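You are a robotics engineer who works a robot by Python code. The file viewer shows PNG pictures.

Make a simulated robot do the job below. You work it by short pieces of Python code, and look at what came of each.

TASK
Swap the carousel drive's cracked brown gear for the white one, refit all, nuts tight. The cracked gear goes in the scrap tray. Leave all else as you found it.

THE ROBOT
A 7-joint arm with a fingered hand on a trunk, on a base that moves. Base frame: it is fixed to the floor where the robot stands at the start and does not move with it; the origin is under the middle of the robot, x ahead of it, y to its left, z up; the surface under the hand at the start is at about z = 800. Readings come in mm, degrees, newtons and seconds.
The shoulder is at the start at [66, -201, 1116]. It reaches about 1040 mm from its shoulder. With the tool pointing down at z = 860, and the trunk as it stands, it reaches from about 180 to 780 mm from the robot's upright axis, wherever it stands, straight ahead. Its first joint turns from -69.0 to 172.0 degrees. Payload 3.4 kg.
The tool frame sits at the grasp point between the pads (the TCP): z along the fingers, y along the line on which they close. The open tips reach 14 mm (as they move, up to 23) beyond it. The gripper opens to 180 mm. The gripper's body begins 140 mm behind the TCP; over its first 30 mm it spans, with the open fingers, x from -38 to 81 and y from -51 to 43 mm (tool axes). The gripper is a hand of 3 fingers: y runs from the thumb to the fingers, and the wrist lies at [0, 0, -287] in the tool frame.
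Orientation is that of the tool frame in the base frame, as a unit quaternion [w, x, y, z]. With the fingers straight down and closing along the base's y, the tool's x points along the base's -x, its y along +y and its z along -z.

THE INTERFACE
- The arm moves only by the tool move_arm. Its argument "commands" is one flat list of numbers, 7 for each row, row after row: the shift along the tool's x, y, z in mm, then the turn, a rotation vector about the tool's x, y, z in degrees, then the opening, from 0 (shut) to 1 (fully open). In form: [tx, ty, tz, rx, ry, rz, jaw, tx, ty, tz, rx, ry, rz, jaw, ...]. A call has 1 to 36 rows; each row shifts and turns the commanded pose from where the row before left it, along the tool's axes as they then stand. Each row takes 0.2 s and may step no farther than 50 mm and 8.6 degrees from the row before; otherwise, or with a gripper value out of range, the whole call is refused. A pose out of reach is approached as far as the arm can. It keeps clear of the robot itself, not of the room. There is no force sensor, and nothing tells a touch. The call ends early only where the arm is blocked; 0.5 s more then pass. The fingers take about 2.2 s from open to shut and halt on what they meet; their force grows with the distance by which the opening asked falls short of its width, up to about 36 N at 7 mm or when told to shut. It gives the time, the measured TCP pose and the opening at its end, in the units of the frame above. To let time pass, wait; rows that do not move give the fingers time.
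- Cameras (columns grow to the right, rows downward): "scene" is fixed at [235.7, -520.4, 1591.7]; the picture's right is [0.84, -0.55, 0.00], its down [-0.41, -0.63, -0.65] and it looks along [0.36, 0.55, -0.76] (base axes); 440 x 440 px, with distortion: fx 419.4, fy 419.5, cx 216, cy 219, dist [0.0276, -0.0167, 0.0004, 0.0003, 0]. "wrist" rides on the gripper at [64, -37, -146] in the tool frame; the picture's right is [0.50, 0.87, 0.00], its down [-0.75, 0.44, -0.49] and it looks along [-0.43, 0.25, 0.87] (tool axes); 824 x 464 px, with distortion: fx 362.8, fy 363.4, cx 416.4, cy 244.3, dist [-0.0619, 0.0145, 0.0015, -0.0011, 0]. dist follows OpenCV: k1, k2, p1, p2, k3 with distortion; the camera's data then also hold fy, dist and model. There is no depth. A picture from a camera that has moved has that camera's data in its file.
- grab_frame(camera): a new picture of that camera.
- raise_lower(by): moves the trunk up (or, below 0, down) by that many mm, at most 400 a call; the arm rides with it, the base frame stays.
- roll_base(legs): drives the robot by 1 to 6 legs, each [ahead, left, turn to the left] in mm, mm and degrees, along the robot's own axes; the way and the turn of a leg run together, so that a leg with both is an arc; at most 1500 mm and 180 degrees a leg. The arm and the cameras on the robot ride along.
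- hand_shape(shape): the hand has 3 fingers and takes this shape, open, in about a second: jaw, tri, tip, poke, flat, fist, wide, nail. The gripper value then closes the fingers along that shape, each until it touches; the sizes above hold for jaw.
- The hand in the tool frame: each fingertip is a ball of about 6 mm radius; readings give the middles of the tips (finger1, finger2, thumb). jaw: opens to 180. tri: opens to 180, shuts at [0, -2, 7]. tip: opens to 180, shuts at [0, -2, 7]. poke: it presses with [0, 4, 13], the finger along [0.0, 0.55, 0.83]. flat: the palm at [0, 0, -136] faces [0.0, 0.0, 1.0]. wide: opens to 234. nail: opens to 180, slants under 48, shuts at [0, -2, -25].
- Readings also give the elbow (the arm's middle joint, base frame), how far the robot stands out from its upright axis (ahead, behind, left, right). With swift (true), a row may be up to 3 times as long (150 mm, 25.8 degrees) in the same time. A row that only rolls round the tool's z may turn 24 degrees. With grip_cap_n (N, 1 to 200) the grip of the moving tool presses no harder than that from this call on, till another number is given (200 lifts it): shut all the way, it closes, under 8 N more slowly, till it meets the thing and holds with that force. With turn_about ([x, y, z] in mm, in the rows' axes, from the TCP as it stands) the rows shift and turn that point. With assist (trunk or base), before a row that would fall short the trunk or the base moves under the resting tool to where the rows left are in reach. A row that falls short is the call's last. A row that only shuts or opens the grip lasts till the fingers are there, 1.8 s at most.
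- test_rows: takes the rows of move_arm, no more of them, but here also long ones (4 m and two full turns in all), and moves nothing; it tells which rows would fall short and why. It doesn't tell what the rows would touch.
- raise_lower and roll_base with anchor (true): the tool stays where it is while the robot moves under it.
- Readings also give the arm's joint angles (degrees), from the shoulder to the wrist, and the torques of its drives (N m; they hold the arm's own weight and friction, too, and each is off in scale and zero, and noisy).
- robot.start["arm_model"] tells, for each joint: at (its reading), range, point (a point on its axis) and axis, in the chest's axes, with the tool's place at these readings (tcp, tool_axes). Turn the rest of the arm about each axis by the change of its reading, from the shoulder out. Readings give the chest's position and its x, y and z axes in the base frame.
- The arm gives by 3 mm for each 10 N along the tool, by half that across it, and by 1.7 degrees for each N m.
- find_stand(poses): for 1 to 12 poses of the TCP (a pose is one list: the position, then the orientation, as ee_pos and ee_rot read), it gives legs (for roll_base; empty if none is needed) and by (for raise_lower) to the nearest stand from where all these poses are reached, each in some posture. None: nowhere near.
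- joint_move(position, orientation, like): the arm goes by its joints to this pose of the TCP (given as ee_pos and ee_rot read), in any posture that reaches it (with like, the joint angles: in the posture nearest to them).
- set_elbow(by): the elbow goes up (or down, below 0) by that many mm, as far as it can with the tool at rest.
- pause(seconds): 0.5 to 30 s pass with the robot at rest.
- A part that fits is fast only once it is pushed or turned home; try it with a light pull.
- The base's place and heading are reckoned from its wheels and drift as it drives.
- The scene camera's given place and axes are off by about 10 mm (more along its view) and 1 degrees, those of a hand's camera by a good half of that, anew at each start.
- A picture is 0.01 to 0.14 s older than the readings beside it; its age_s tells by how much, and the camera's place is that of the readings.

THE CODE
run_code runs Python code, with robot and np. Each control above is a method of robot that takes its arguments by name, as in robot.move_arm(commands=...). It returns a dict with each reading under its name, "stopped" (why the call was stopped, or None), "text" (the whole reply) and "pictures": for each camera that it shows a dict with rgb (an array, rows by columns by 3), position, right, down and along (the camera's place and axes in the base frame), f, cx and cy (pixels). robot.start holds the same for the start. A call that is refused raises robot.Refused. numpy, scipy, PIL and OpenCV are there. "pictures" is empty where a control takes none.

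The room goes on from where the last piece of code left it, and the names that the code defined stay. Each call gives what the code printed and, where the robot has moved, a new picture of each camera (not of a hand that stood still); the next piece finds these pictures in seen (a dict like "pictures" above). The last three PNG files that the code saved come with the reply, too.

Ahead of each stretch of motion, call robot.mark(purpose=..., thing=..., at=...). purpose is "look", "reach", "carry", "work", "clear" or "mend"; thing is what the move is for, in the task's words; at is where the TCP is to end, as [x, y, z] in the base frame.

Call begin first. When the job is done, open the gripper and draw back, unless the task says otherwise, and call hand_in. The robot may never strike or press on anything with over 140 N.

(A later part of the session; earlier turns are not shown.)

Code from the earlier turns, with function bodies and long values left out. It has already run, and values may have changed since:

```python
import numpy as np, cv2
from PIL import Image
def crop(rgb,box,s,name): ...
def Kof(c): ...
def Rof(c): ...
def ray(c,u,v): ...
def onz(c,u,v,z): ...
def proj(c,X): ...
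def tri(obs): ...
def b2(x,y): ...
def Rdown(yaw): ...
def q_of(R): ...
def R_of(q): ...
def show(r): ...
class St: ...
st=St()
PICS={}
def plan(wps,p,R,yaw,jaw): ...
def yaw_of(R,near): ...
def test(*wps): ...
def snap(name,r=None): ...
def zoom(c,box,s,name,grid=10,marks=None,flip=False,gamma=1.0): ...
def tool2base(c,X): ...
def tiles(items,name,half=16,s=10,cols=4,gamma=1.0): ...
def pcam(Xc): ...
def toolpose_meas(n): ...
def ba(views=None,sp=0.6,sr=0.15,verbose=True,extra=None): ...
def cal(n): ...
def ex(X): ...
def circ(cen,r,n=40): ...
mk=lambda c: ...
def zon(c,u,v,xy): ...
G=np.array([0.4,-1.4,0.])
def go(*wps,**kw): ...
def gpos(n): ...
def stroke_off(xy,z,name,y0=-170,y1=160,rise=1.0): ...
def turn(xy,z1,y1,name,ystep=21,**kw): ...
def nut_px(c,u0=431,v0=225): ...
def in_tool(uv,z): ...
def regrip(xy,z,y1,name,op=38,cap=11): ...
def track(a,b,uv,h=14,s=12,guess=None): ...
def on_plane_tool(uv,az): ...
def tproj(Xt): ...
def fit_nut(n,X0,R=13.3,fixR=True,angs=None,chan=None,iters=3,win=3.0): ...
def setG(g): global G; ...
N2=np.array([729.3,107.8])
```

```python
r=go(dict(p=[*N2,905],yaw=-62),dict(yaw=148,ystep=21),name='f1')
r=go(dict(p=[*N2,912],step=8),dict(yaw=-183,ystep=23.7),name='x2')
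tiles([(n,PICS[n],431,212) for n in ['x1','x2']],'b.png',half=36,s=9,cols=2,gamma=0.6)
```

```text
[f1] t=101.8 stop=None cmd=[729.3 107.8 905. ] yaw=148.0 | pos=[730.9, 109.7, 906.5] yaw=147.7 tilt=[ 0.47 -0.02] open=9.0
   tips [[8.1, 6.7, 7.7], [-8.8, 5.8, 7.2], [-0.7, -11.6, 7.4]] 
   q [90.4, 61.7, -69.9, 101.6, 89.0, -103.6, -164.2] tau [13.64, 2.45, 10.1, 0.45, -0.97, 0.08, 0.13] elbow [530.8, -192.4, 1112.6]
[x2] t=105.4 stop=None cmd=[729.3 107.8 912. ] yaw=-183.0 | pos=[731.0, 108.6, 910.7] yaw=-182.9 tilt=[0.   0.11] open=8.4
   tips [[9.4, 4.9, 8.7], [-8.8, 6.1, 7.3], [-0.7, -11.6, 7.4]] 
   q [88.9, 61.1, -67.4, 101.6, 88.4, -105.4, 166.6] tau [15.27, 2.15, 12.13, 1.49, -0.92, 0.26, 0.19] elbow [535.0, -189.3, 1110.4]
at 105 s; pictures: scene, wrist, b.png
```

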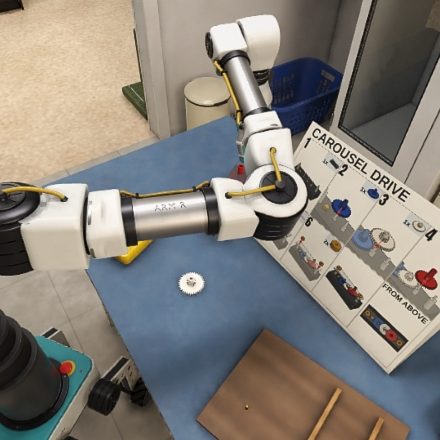

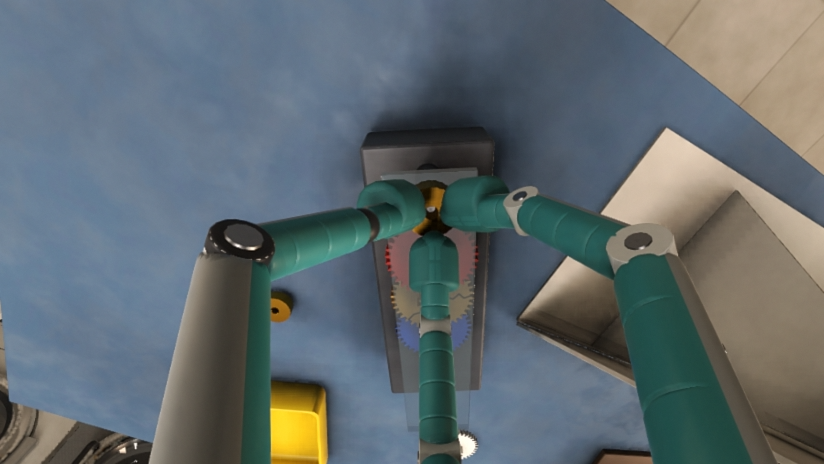

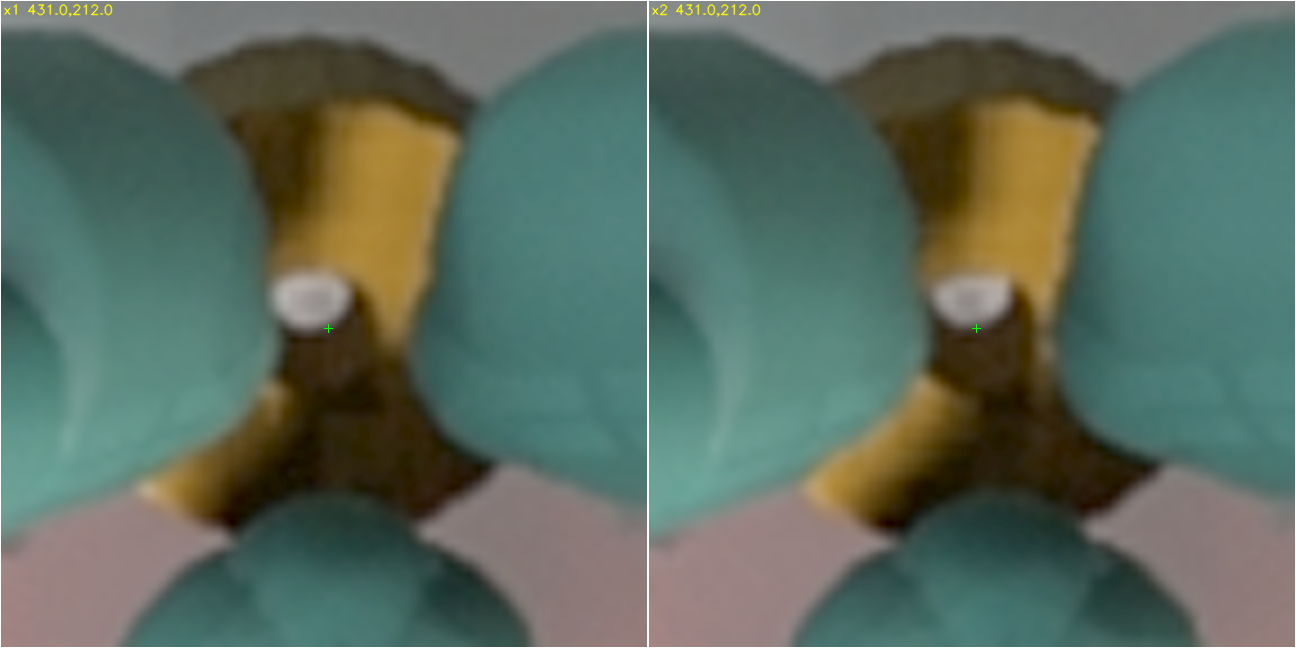

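```python
def spin(xy,z0,dz,y0,y1,name,lift=7,rewind=True):
    s=np.sign(y1-y0)
    r=go(dict(p=[*xy,z0],step=5),dict(yaw=(y0+y1)/2-4*s,ystep=23.5),dict(p=[*xy,z0+dz],yaw=(y0+y1)/2+4*s),dict(yaw=y1,ystep=23.5),name=name+'e')
    if rewind: r=go(dict(p=[*xy,z0+dz+lift],step=9),dict(yaw=y0,ystep=23.7),name=name)
    return r
for i,z in enumerate([905.2,906.2,907.2]):
    r=spin(N2,z,1.0,-183,148,f'x{i+3}')
    if r['stopped']: break
tiles([(n,PICS[n],431,212) for n in ['x2','x3','x4','x5']],'b.png',half=30,s=10,cols=2,gamma=0.6)
```

```text
[x3e] t=109.6 stop=None cmd=[729.3 107.8 906.2] yaw=148.0 | pos=[730.2, 107.6, 908.3] yaw=147.7 tilt=[ 0.22 -0.06] open=8.3
   tips [[7.3, 6.1, 7.0], [-8.2, 6.9, 7.3], [0.3, -11.5, 8.6]] 
   q [91.8, 61.8, -71.1, 101.7, 89.5, -103.7, -164.1] tau [12.65, 2.58, 10.5, 1.11, -0.57, 0.45, 0.1] elbow [532.8, -192.4, 1119.0]
[x3] t=113.4 stop=None cmd=[729.3 107.8 913.2] yaw=-183.0 | pos=[730.7, 107.8, 913.1] yaw=-183.1 tilt=[-0.35 -0.11] open=8.4
   tips [[9.0, 4.6, 6.2], [-9.9, 5.5, 6.7], [0.3, -11.5, 8.6]] 
   q [89.4, 61.2, -68.0, 101.7, 88.4, -105.3, 166.8] tau [16.25, 2.85, 11.97, 1.39, -0.98, 0.23, 0.18] elbow [533.6, -190.3, 1112.8]
[x4e] t=117.3 stop=None cmd=[729.3 107.8 907.2] yaw=148.0 | pos=[730.1, 108.5, 910.5] yaw=148.2 tilt=[0.25 0.05] open=9.9
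   tips [[9.2, 6.6, 6.7], [-9.9, 5.5, 6.7], [0.1, -10.7, 7.0]] 
   q [91.1, 61.7, -70.2, 101.9, 89.3, -103.9, -164.4] tau [13.64, 2.18, 10.7, 0.46, -0.74, 0.18, 0.14] elbow [534.9, -192.2, 1112.1]
[x4] t=121.2 stop=None cmd=[729.3 107.8 914.2] yaw=-183.0 | pos=[730.0, 108.3, 914.0] yaw=-183.0 tilt=[-0.23  0.01] open=10.2
   tips [[9.4, 5.0, 6.4], [-9.9, 5.5, 6.7], [0.1, -10.7, 7.0]] 
   q [91.3, 61.4, -69.7, 101.7, 89.3, -104.9, 166.9] tau [16.14, 2.27, 11.75, 1.37, -0.92, 0.25, 0.17] elbow [531.2, -192.2, 1117.9]
[x5e] t=125.1 stop=None cmd=[729.3 107.8 908.2] yaw=148.0 | pos=[730.2, 106.1, 908.5] yaw=148.3 tilt=[-0.09 -0.33] open=9.3
   tips [[8.1, 6.2, 6.7], [-8.6, 6.1, 7.5], [-0.5, -12.2, 6.4]] 
   q [90.7, 61.7, -70.2, 102.0, 88.8, -103.9, -164.3] tau [14.61, 2.88, 11.26, 1.31, -0.78, 0.17, 0.16] elbow [530.6, -192.7, 1113.7]
[x5] t=128.8 stop=None cmd=[729.3 107.8 915.2] yaw=-183.0 | pos=[730.3, 106.8, 915.9] yaw=-182.7 tilt=[0.12 0.23] open=7.7
   tips [[9.5, 5.2, 6.9], [-8.6, 6.1, 7.5], [0.6, -10.7, 7.8]] 
   q [91.4, 61.6, -69.9, 101.5, 89.6, -104.7, 166.4] tau [15.26, 1.71, 12.4, 1.17, -0.92, 0.27, 0.2] elbow [531.1, -194.4, 1117.2]
at 129 s; pictures: scene, wrist, b.png
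```

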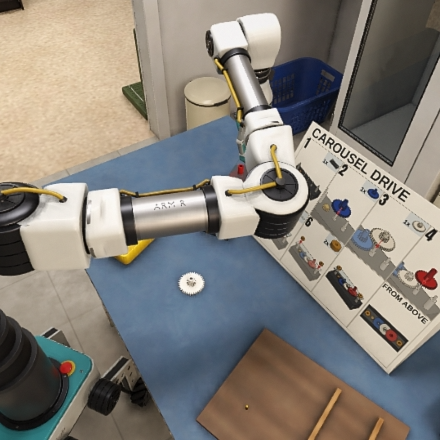

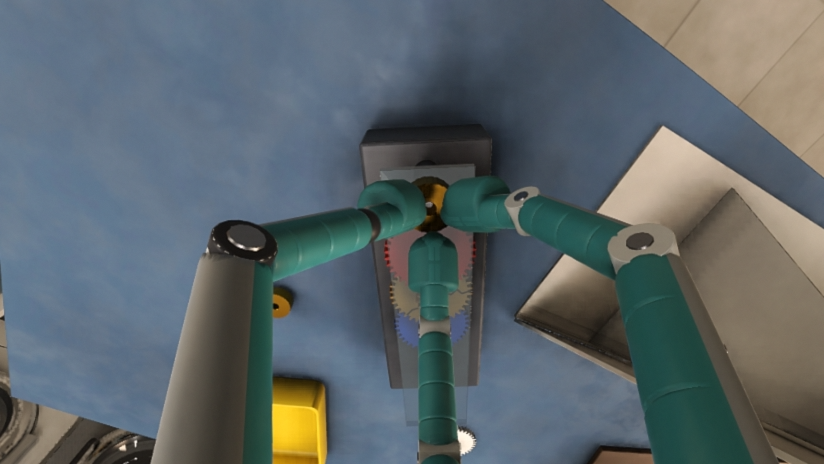

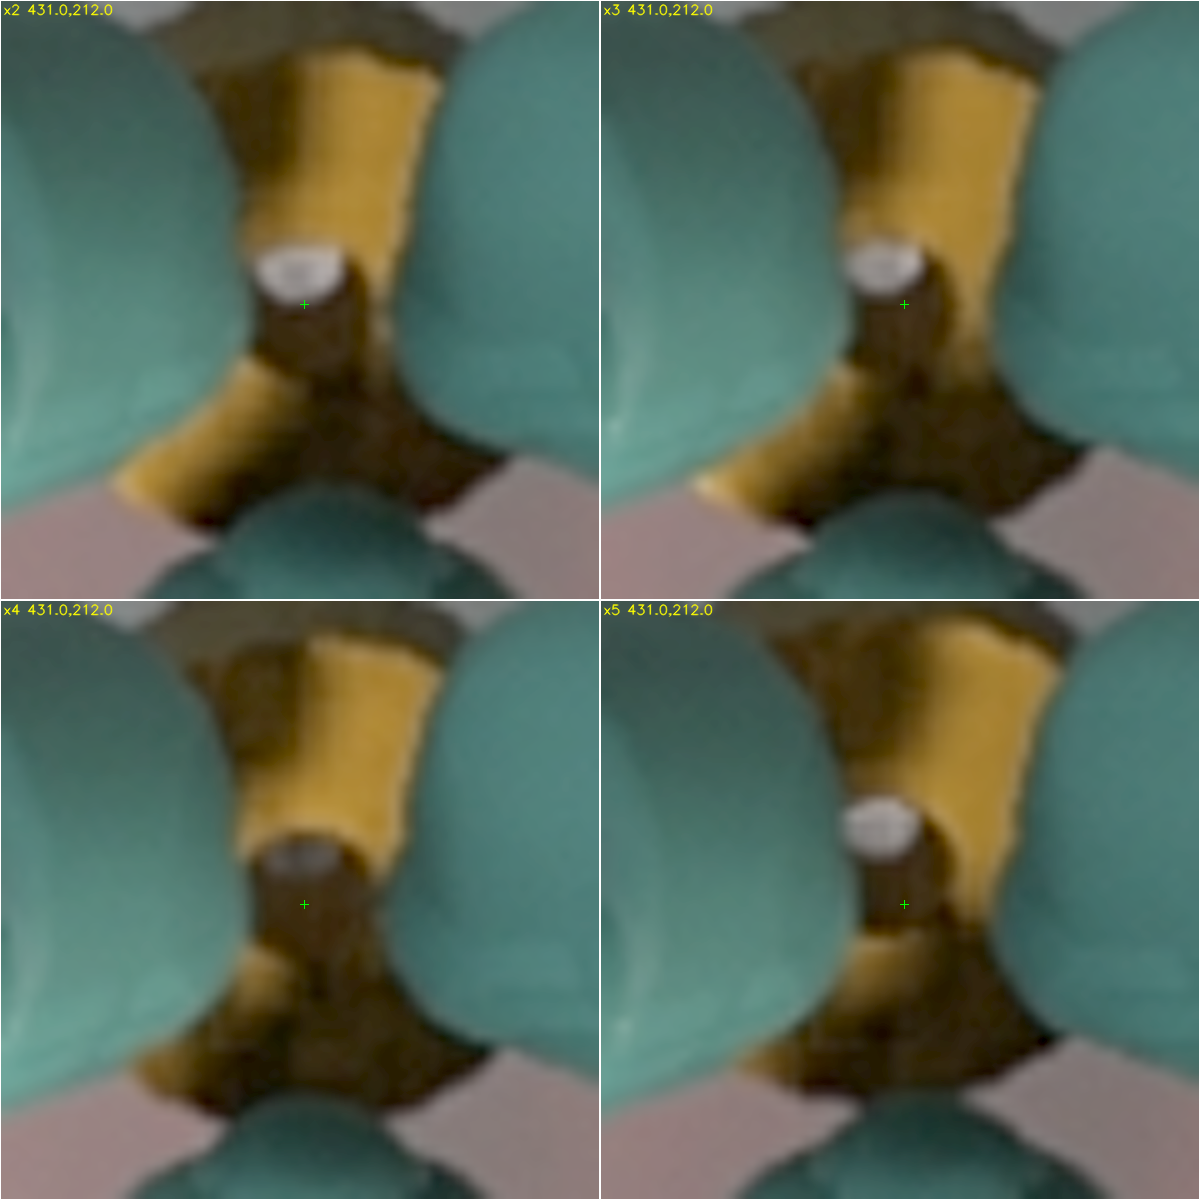

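```python
tiles([(n,PICS[n],431,200) for n in ['x1','x2','x3','x4','x5','N2a']],'a.png',half=42,s=5,cols=3,gamma=0.6)
tiles([(n,PICS[n],431,205) for n in ['f1','x3e','x4e','x5e']],'b.png',half=42,s=7,cols=2,gamma=0.6)
Image.fromarray(PICS['x5e']['rgb']).save('c.png')
```

```text
at 129 s; pictures: a.png, b.png, c.png
```

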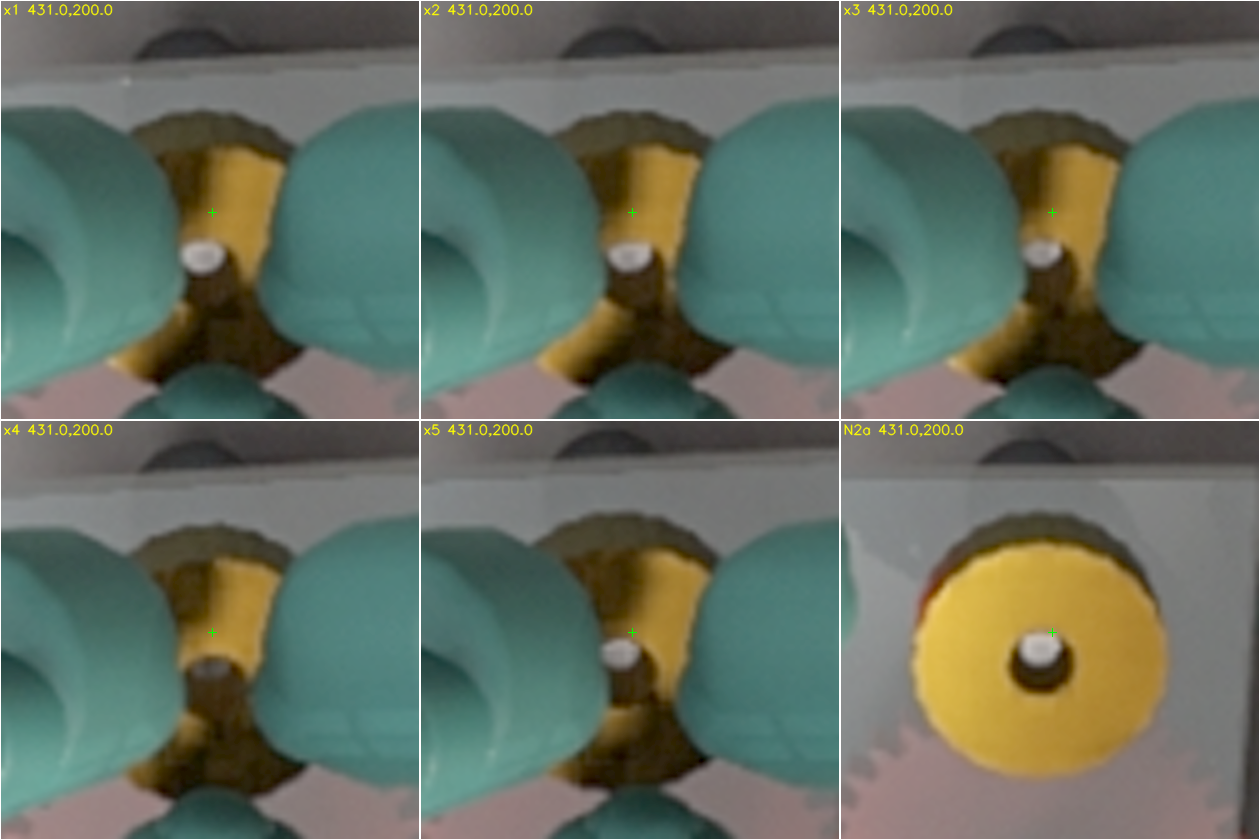

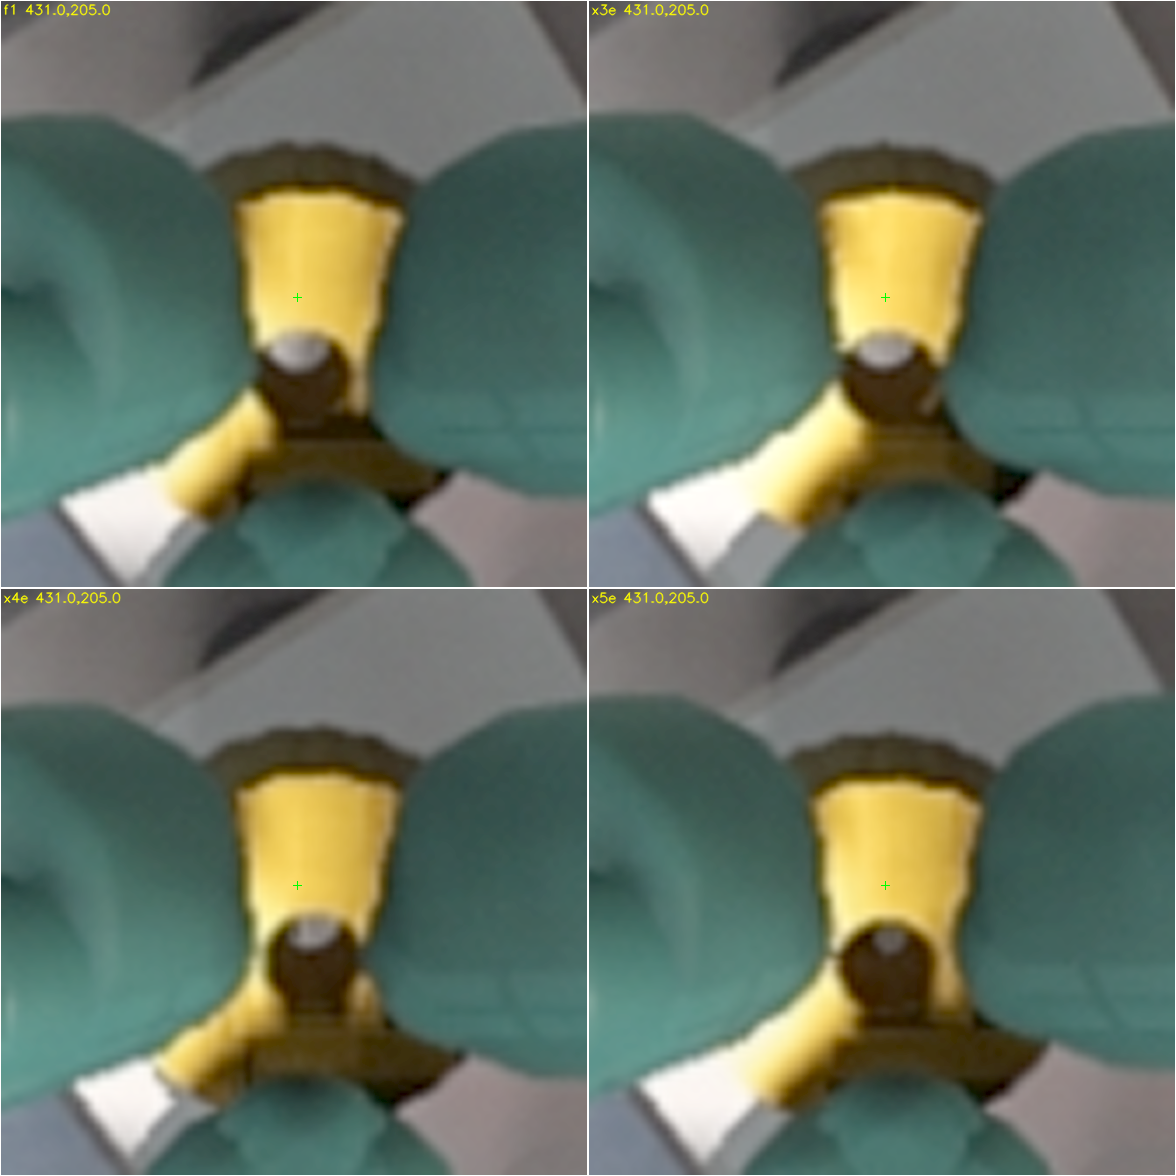

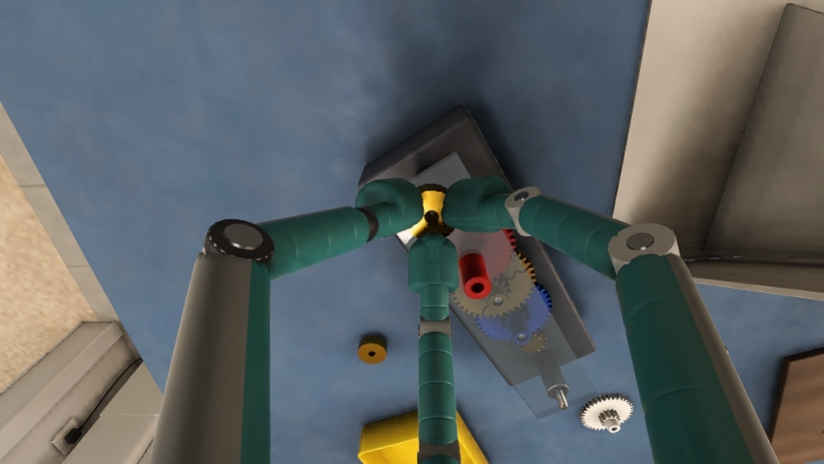

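```python
setG([0.4,-1.4,0])
r=go(dict(p=[*N2,914],yaw=-150,open=9),dict(open=36),dict(p=[*N2,900],step=7),name='N2c')
print(fit_nut('N2b',[0.4,-1.4,7],R=13.33),fit_nut('N2c',[0.4,-1.4,5],R=13.33))
for k,uv in dict(hub=(383,298),corner=(399,157),sm=(359,311),nut=(428.5,220)).items(): print(k,track('N2b','N2c',uv)[0]-uv)
tiles([(n,PICS[n],429,215) for n in ['N2b','N2c']],'b.png',half=40,s=8,cols=2,gamma=0.6)
```

```text
[N2c] t=131.2 stop=None cmd=[729.3 107.8 900. ] yaw=-150.0 | pos=[730.7, 105.4, 899.2] yaw=-150.1 tilt=[-0.14  0.08] open=34.1
   tips [[21.6, 11.6, 7.5], [-20.9, 11.3, 7.0], [0.1, -24.5, 8.4]] 
   q [91.5, 62.2, -71.7, 102.2, 89.3, -103.0, 133.9] tau [15.07, 2.57, 12.06, 1.34, -0.92, 0.45, 0.19] elbow [533.3, -196.1, 1113.4]
(array([-0.13, -1.71,  7.49, 13.33]), 0.13) (array([ 1.34, -1.34,  5.79, 13.33]), 0.12)
hub [ 2.25 -1.5 ]
corner [ 2.   -2.25]
sm [ 1.75 -1.5 ]
nut [ 2.5  -0.75]
at 131 s; pictures: scene, wrist, b.png
```

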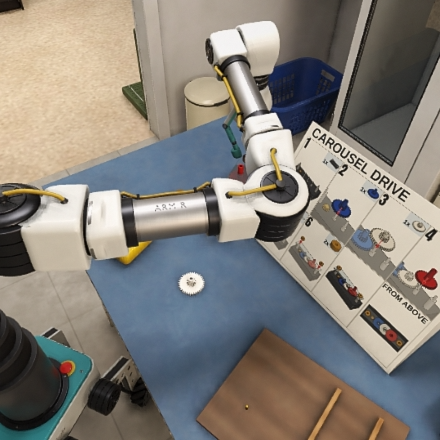

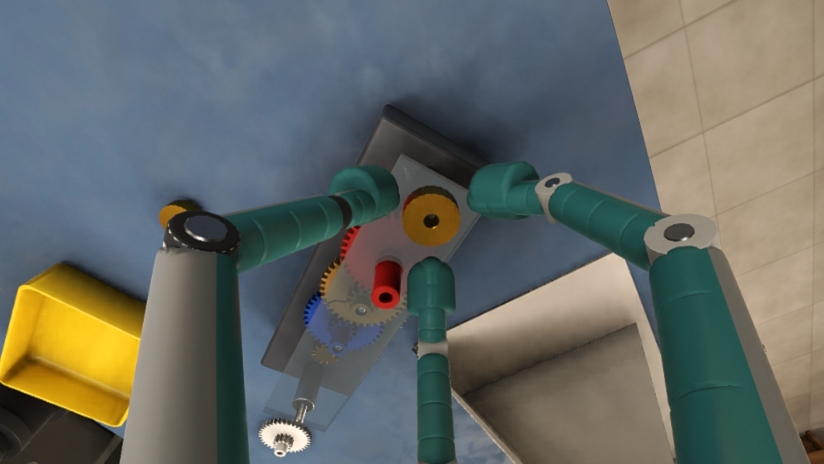

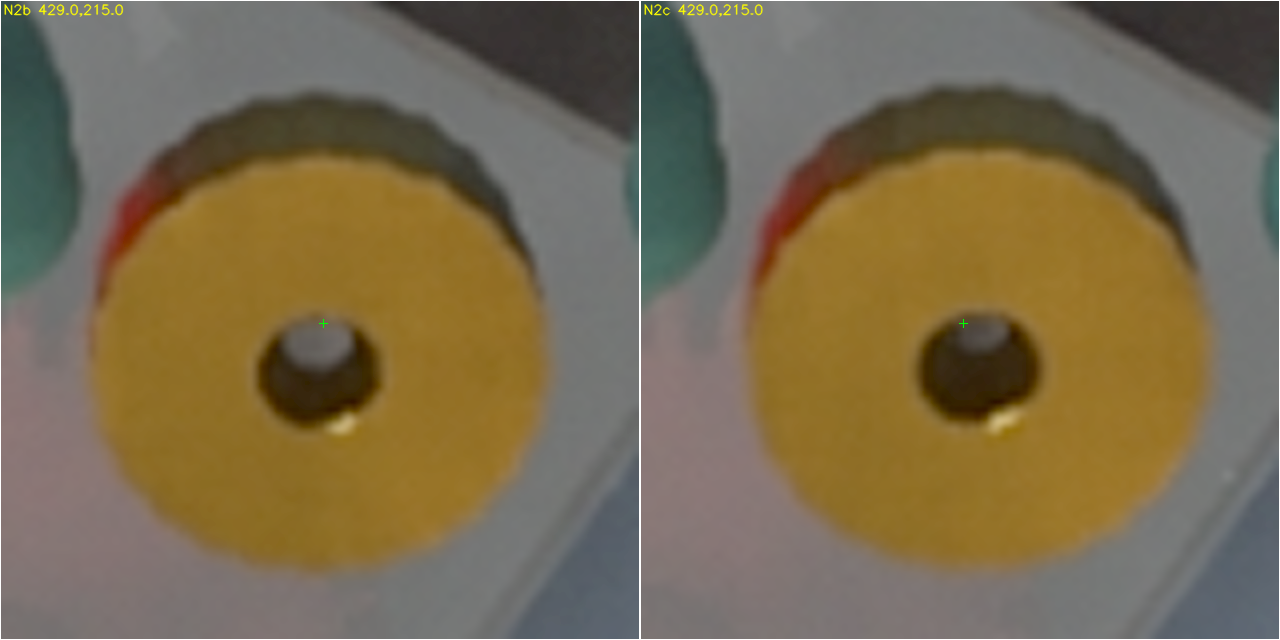

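```python
def short_strokes(xy,zs,ya,yb,name,cap=11,op=33,end_open=True):
    w=[]
    for i,z in enumerate(zs):
        w+=[dict(open=0),dict(yaw=yb,ystep=23.6),dict()]
        if i<len(zs)-1 or end_open:
            w+=[dict(open=op),dict(yaw=ya,ystep=23.6),dict(p=[*xy,z])]
    return go(*w,name=name,grip_cap_n=cap)
def stud_tile(names,fn='b.png',cols=None,u=430,v=222):
    tiles([(n,PICS[n],u,v) for n in names],fn,half=40,s=8 if len(names)<=4 else 5,cols=cols or (2 if len(names)<=4 else 3),gamma=0.6)
N2=np.array([729.7,108.1])
r=go(dict(p=[*N2,895.6],yaw=-155,open=33,step=3),name='N2d')
r=short_strokes(N2,[895.8,896,896.2],-155,-85,'s3')
print(fit_nut('N2d',[0.4,-1.4,1.5],R=13.33),fit_nut('s3',[0.4,-1.4,1.5],R=13.33))
stud_tile(['N2d','s3'])
```

```text
[N2d] t=132.1 stop=None cmd=[729.7 108.1 895.6] yaw=-155.0 | pos=[730.2, 106.9, 896.7] yaw=-154.8 tilt=[0.09 0.14] open=32.0
   tips [[19.9, 10.9, 7.1], [-19.9, 11.3, 6.9], [-0.9, -23.3, 8.1]] 
   q [90.9, 62.4, -71.6, 102.2, 89.0, -102.4, 138.4] tau [15.1, 2.63, 12.22, 0.98, -0.75, 0.4, 0.19] elbow [533.8, -198.9, 1112.9]
[s3] t=143.2 stop=None cmd=[729.7 108.1 896.2] yaw=-155.0 | pos=[730.7, 106.5, 896.8] yaw=-155.0 tilt=[0.11 0.02] open=34.7
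   tips [[19.9, 10.9, 7.1], [-19.2, 10.7, 7.2], [0.9, -22.6, 6.1]] 
   q [89.1, 61.9, -70.0, 101.9, 88.3, -102.9, 138.6] tau [15.65, 2.27, 12.2, 1.14, -0.88, 0.31, 0.16] elbow [528.3, -194.6, 1112.2]
(array([ 0.28, -1.56,  1.11, 13.33]), 0.13) (array([ 0.58, -1.49,  1.37, 13.33]), 0.12)
at 143 s; pictures: scene, wrist, b.png
```

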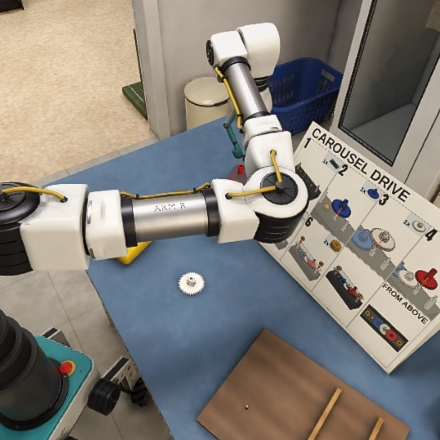

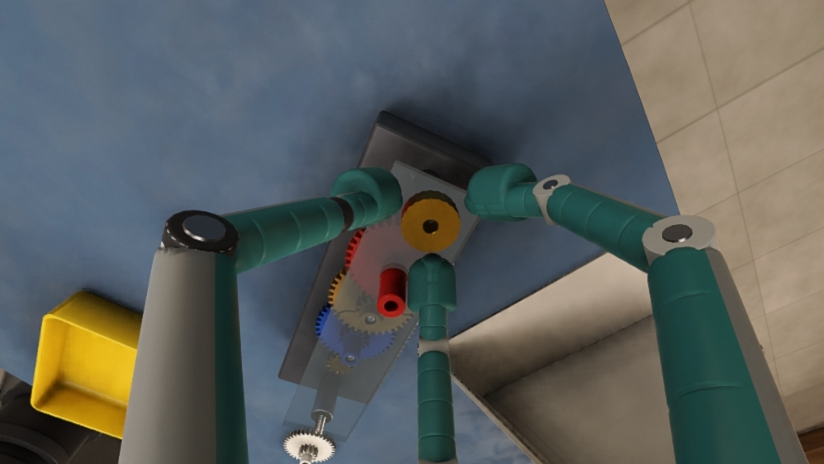

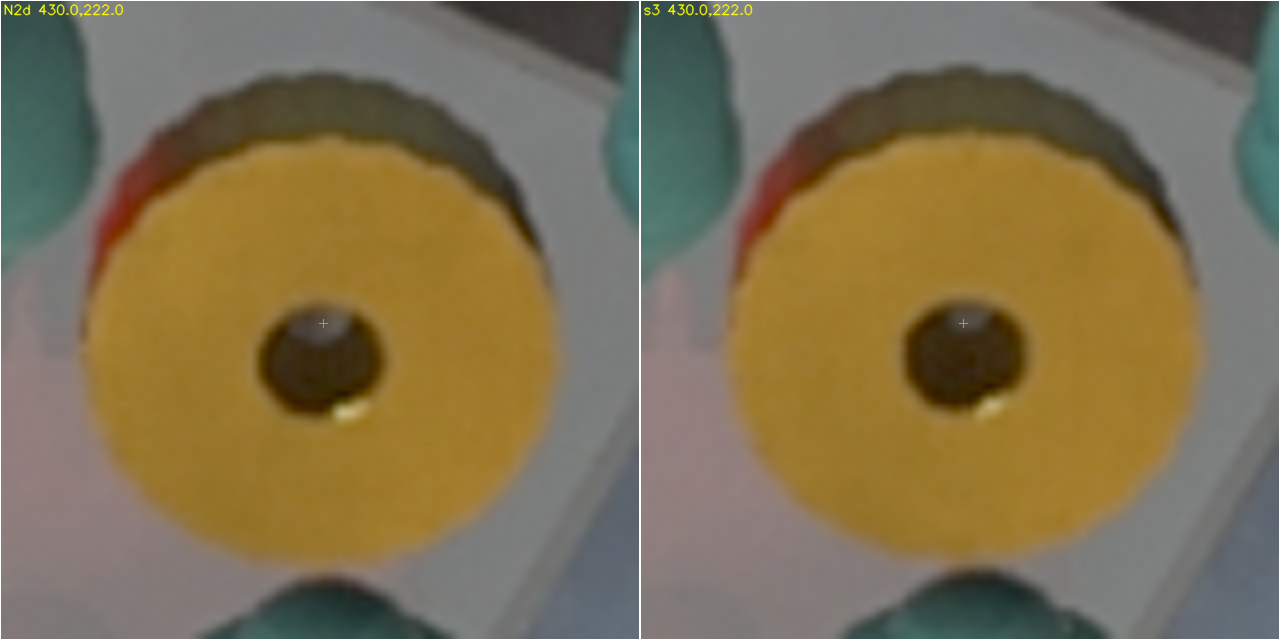

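```python
r=short_strokes(N2,[896.3,896.5,896.7],-155,-85,'s6')
x,e=fit_nut('s6',[0.4,-1.4,1.5],R=13.33);print(x,e)
if np.hypot(x[0]-.4,x[1]+1.4)<1.2 and x[2]<2.3:
    r=short_strokes(N2,[896.9,897.1,897.3],-155,-85,'s9')
    print(fit_nut('s9',[0.4,-1.4,1.5],R=13.33))
stud_tile([n for n in ['s3','s6','s9','g5'] if n in PICS])
```

```text
[s6] t=153.5 stop=None cmd=[729.7 108.1 896.7] yaw=-155.0 | pos=[730.4, 106.8, 897.0] yaw=-155.0 tilt=[0.11 0.02] open=34.0
   tips [[19.1, 11.9, 7.1], [-20.0, 11.1, 7.2], [0.9, -22.6, 6.1]] 
   q [90.5, 62.0, -71.0, 101.8, 88.9, -102.8, 138.6] tau [15.46, 1.99, 12.3, 1.07, -0.95, 0.33, 0.16] elbow [532.5, -196.1, 1112.4]
[-0.19 -1.47  1.77 13.33] 0.12
[s9] t=164.8 stop=None cmd=[729.7 108.1 897.3] yaw=-155.0 | pos=[731.4, 106.1, 895.8] yaw=-155.0 tilt=[-0.22 -0.05] open=32.2
   tips [[19.3, 11.6, 7.1], [-20.0, 11.1, 7.2], [0.9, -22.6, 6.1]] 
   q [89.4, 61.8, -70.2, 101.9, 88.1, -103.2, 138.7] tau [15.75, 2.55, 12.29, 1.47, -0.91, 0.31, 0.19] elbow [533.0, -191.8, 1112.6]
(array([ 0.4 , -2.22,  0.91, 13.33]), 0.13)
at 165 s; pictures: scene, wrist, b.png
```

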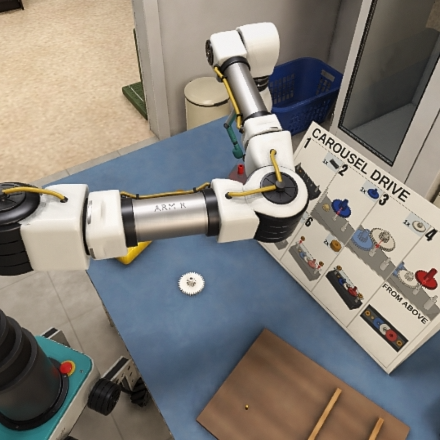

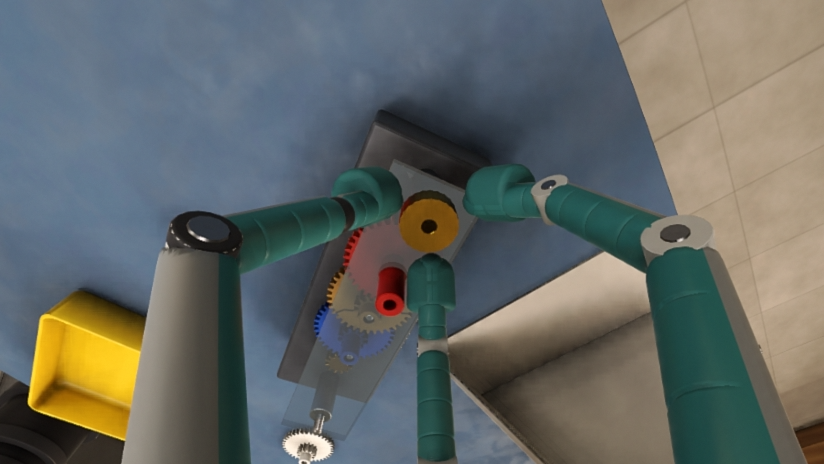

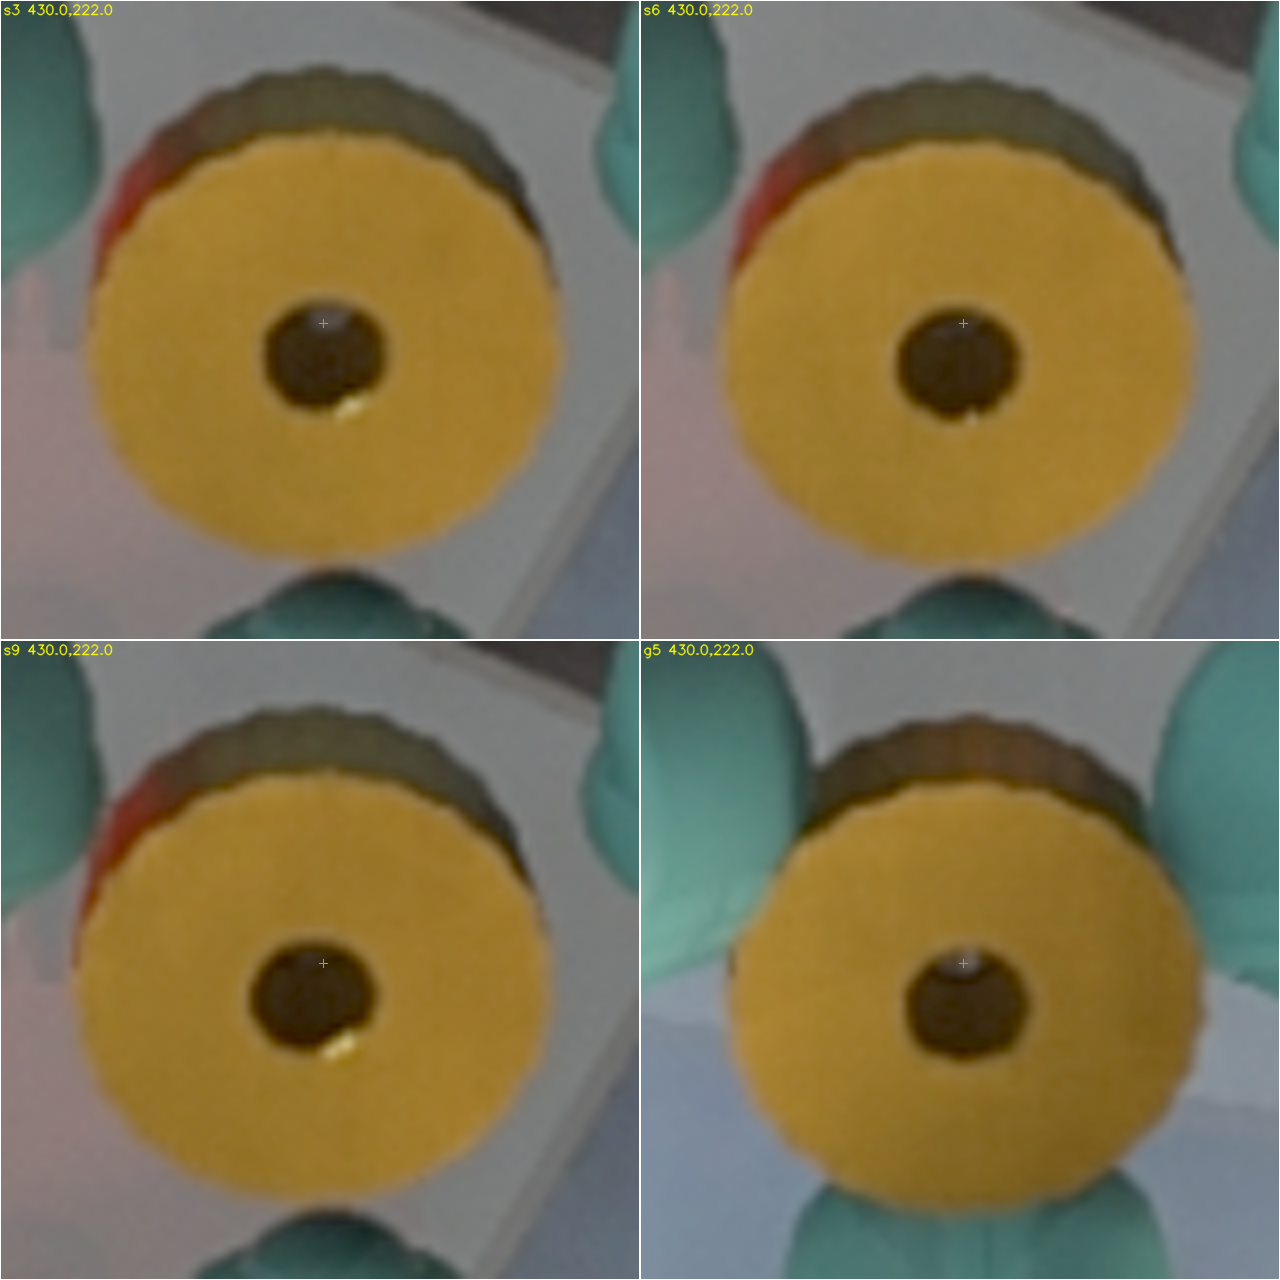

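```python
N2=np.array([729.4,108.3])
r=short_strokes(N2,[897.5,897.7,897.9],-155,-85,'s12')
print(fit_nut('s12',[0.4,-1.4,1.],R=13.33))
r=short_strokes(N2,[898.1,898.1],-155,-85,'s14',end_open=False)
r=go(dict(p=[*N2,901],n=2),name='s14p')
for k,uv in dict(edge=(462,165),gear=(335,148),nut=(429,226),sm=(263,203),stud=(55,208)).items(): print(k,track('s14','s14p',uv)[0]-uv)
tiles([(n,PICS[n],430,205) for n in ['s14','s14p']],'b.png',half=53,s=6,cols=2,gamma=0.6)
```

```text
[s12] t=176.1 stop=None cmd=[729.4 108.3 897.9] yaw=-155.0 | pos=[731.2, 106.1, 896.0] yaw=-155.0 tilt=[-0.22 -0.05] open=33.1
   tips [[19.9, 12.5, 7.1], [-20.0, 11.3, 7.6], [0.9, -22.6, 6.1]] 
   q [91.0, 62.2, -71.7, 102.2, 88.8, -102.6, 138.8] tau [15.77, 1.95, 12.03, 1.16, -0.93, 0.39, 0.17] elbow [533.7, -196.1, 1113.6]
(array([ 0.69, -2.06,  0.57, 13.33]), 0.13)
[s14] t=182.0 stop=None cmd=[729.4 108.3 898.1] yaw=-85.0 | pos=[733.8, 107.9, 898.3] yaw=-84.7 tilt=[ 0.08 -0.08] open=24.4
   tips [[13.6, 8.1, 6.8], [-11.5, 8.3, 5.4], [0.3, -17.9, 5.3]] 
   q [90.8, 62.0, -71.6, 101.9, 88.7, -102.4, 68.5] tau [16.03, 2.48, 12.33, 1.66, -0.37, 0.07, 0.17] elbow [530.3, -194.7, 1112.8]
[s14p] t=182.9 stop=None cmd=[729.4 108.3 901. ] yaw=-85.0 | pos=[731.4, 107.8, 900.7] yaw=-84.8 tilt=[ 0.08 -0.08] open=24.4
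   tips [[11.7, 8.6, 6.8], [-12.3, 7.4, 5.5], [0.3, -17.9, 5.3]] 
   q [91.0, 62.0, -71.4, 102.0, 88.8, -102.8, 68.6] tau [16.47, 1.9, 12.62, 2.07, -0.11, -0.05, 0.17] elbow [531.3, -193.1, 1114.5]
edge [ 0.   -1.25]
gear [ 1.75 -1.  ]
nut [0.   0.25]
sm [ 2.75 -1.  ]
stud [ 5.   -1.25]
at 183 s; pictures: scene, wrist, b.png
```

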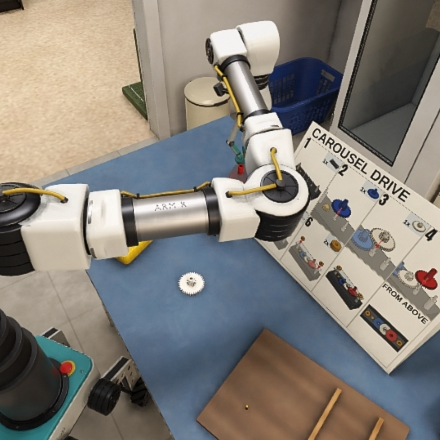

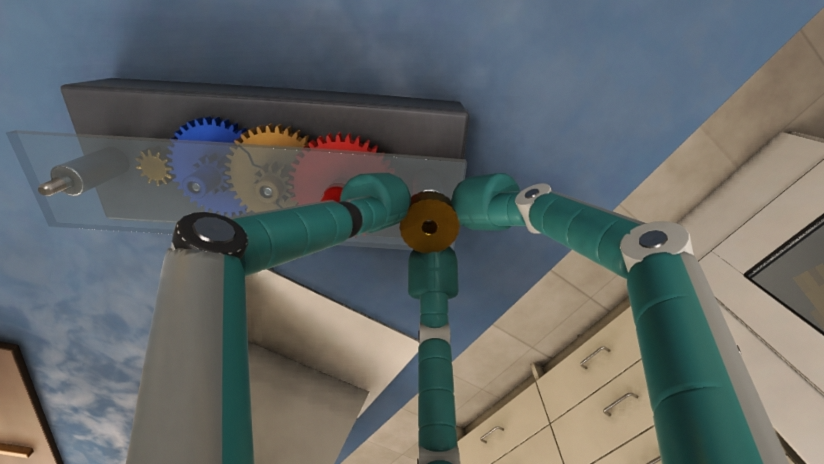

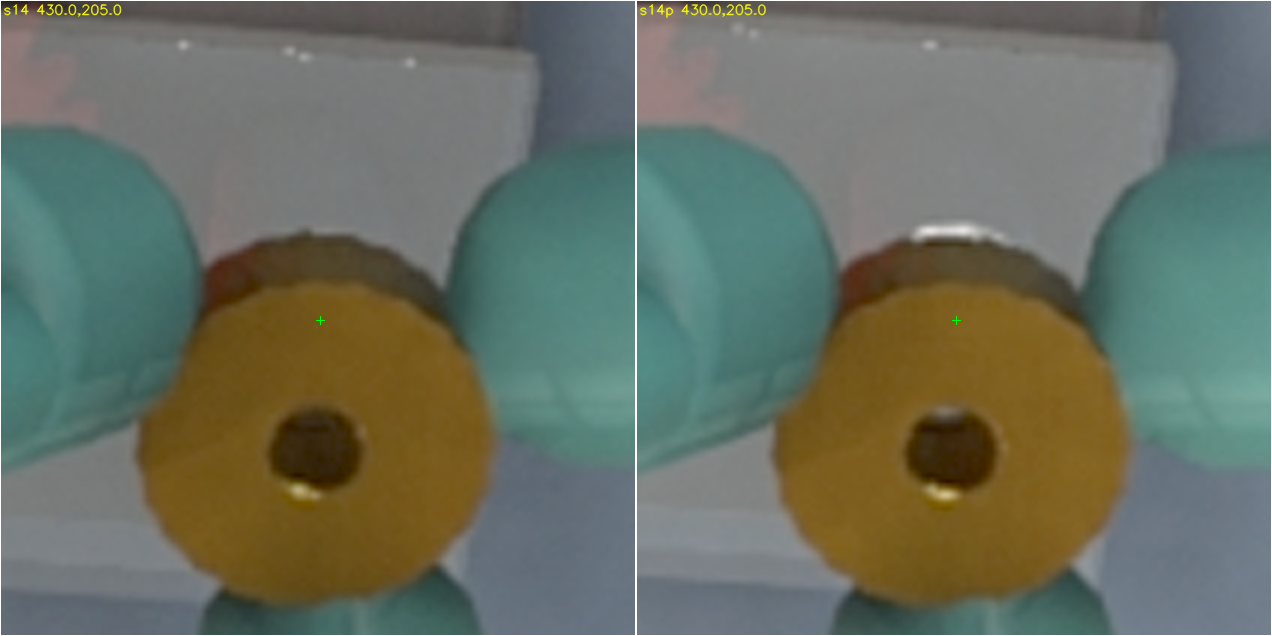

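```python
NP2=np.array([703.,250.])
robot.mark(purpose='carry',thing='far nut',at=[*NP2,814])
r=go(dict(p=[*N2,920],step=7),dict(p=[722,160,918],yaw=-100),dict(p=[706,232,880],yaw=-118),dict(p=[*NP2,840],yaw=-125),dict(p=[*NP2,818],step=12),dict(p=[*NP2,814.5],step=2),name='e1')
print(fit_nut('e1',[0.4,-2,1.],R=13.33))
```

```text
[e1] t=186.1 stop=None cmd=[703.  250.  814.5] yaw=-125.0 | pos=[705.0, 249.2, 815.7] yaw=-125.0 tilt=[ 0.05 -0.1 ] open=25.0
   tips [[13.2, 7.3, 5.9], [-12.3, 7.4, 5.5], [-0.4, -19.0, 5.9]] 
   q [85.4, 45.4, -75.8, 95.3, 81.4, -95.9, 117.8] tau [19.22, 3.01, 12.27, 2.47, -0.96, 0.46, 0.12] elbow [553.1, -87.9, 1075.7]
(array([ 0.47, -2.92,  0.2 , 13.33]), 0.23)
at 186 s; pictures: scene, wrist
```

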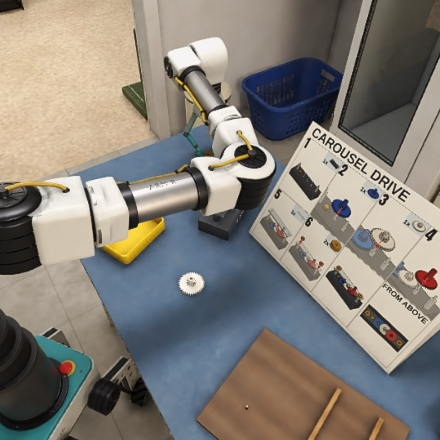

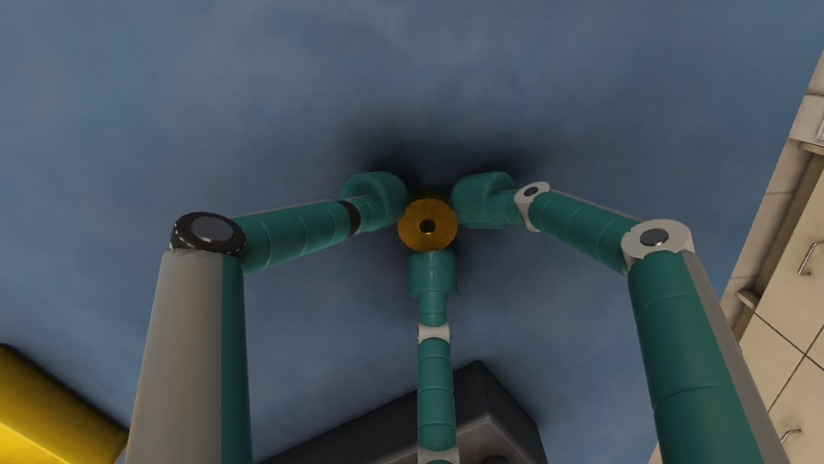

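```python
c=cal('N2t1')
for z in (881.5,):
    Q=[onz(c,*uv,z) for uv in [(2,158),(50,248.5),(463.5,162),(457,254)]];print(np.round(Q,1),np.linalg.norm(Q[0]-Q[1]),np.linalg.norm(Q[2]-Q[3]),np.linalg.norm(Q[0]-Q[2]),np.mean(Q,0))
print(zon(c,11.5,155,Q[0]))
r=go(dict(p=[*NP2,813.8]),dict(open=40),name='e2')
setG([0,-8.5,0])
PC=np.array([652.5,62.])
robot.mark(purpose='reach',thing='clear plate',at=[*PC,915])
r=go(dict(p=[st.p[0],st.p[1],845],step=16),dict(p=[690,200,915],yaw=-138,open=66),dict(p=[660,90,935],yaw=-149.5,open=76),dict(p=[*PC,915],step=18),name='P0')
```

```text
[[549.   28.7 881.5]
 [573.3 -12.9 881.5]
 [730.6 137.1 881.5]
 [755.6  96.6 881.5]] 48.264638736278805 47.591575267438685 211.48612843918295 [652.1114263   62.38257395 881.5       ]
(array([548.90348412,  28.81291322, 876.94563242]), np.float64(-0.10632857861995165))
[e2] t=187.7 stop=None cmd=[703.  250.  813.8] yaw=-125.0 | pos=[704.0, 249.8, 815.7] yaw=-125.0 tilt=[ 0.05 -0.1 ] open=39.9
   tips [[23.4, 13.0, 7.5], [-22.8, 13.3, 6.1], [-0.2, -25.3, 7.2]] 
   q [85.2, 45.3, -75.8, 95.3, 81.3, -95.8, 117.8] tau [19.44, 3.09, 12.2, 2.03, -0.86, 0.33, 0.16] elbow [556.1, -88.7, 1074.5]
[P0] t=190.2 stop=None cmd=[652.5  62.  915. ] yaw=-149.5 | pos=[657.5, 54.8, 913.5] yaw=-149.3 tilt=[ 0.03 -0.11] open=75.8
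   tips [[38.0, 21.7, 6.3], [-38.1, 22.2, 7.1], [-0.1, -44.2, 6.7]] 
   q [88.4, 73.6, -67.1, 119.3, 94.0, -103.5, 139.2] tau [11.22, 3.03, 11.36, 0.12, -0.86, 0.28, 0.09] elbow [493.0, -262.3, 1121.6]
at 190 s; pictures: scene, wrist
```

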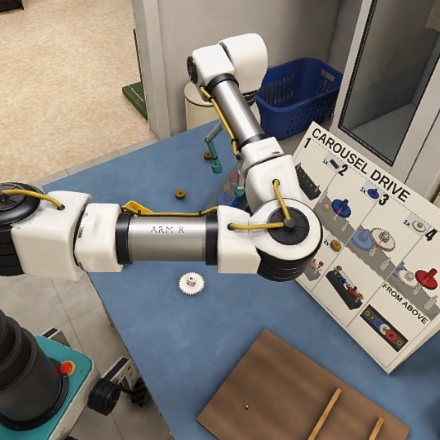

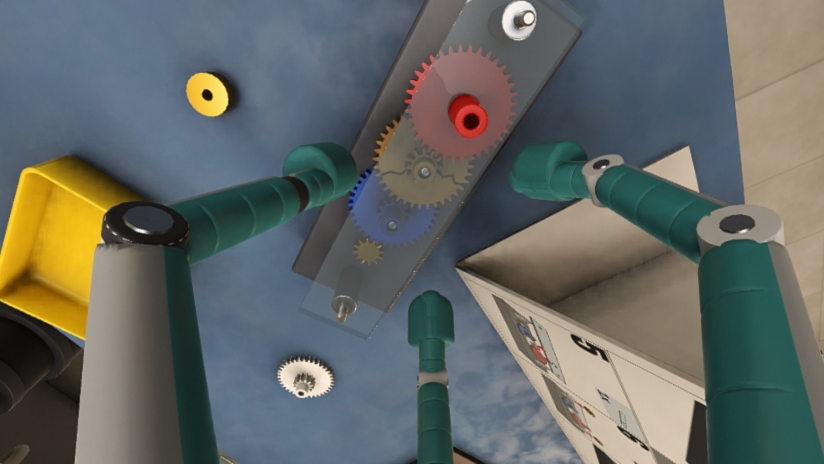

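```python
c=PICS['P0']
zoom(c,(440,0,600,150),8,'a.png',gamma=0.8);zoom(c,(280,205,430,350),8,'b.png',gamma=0.7);zoom(c,(365,100,505,235),8,'c.png',gamma=0.7)
```

```text
at 190 s; pictures: a.png, b.png, c.png
```

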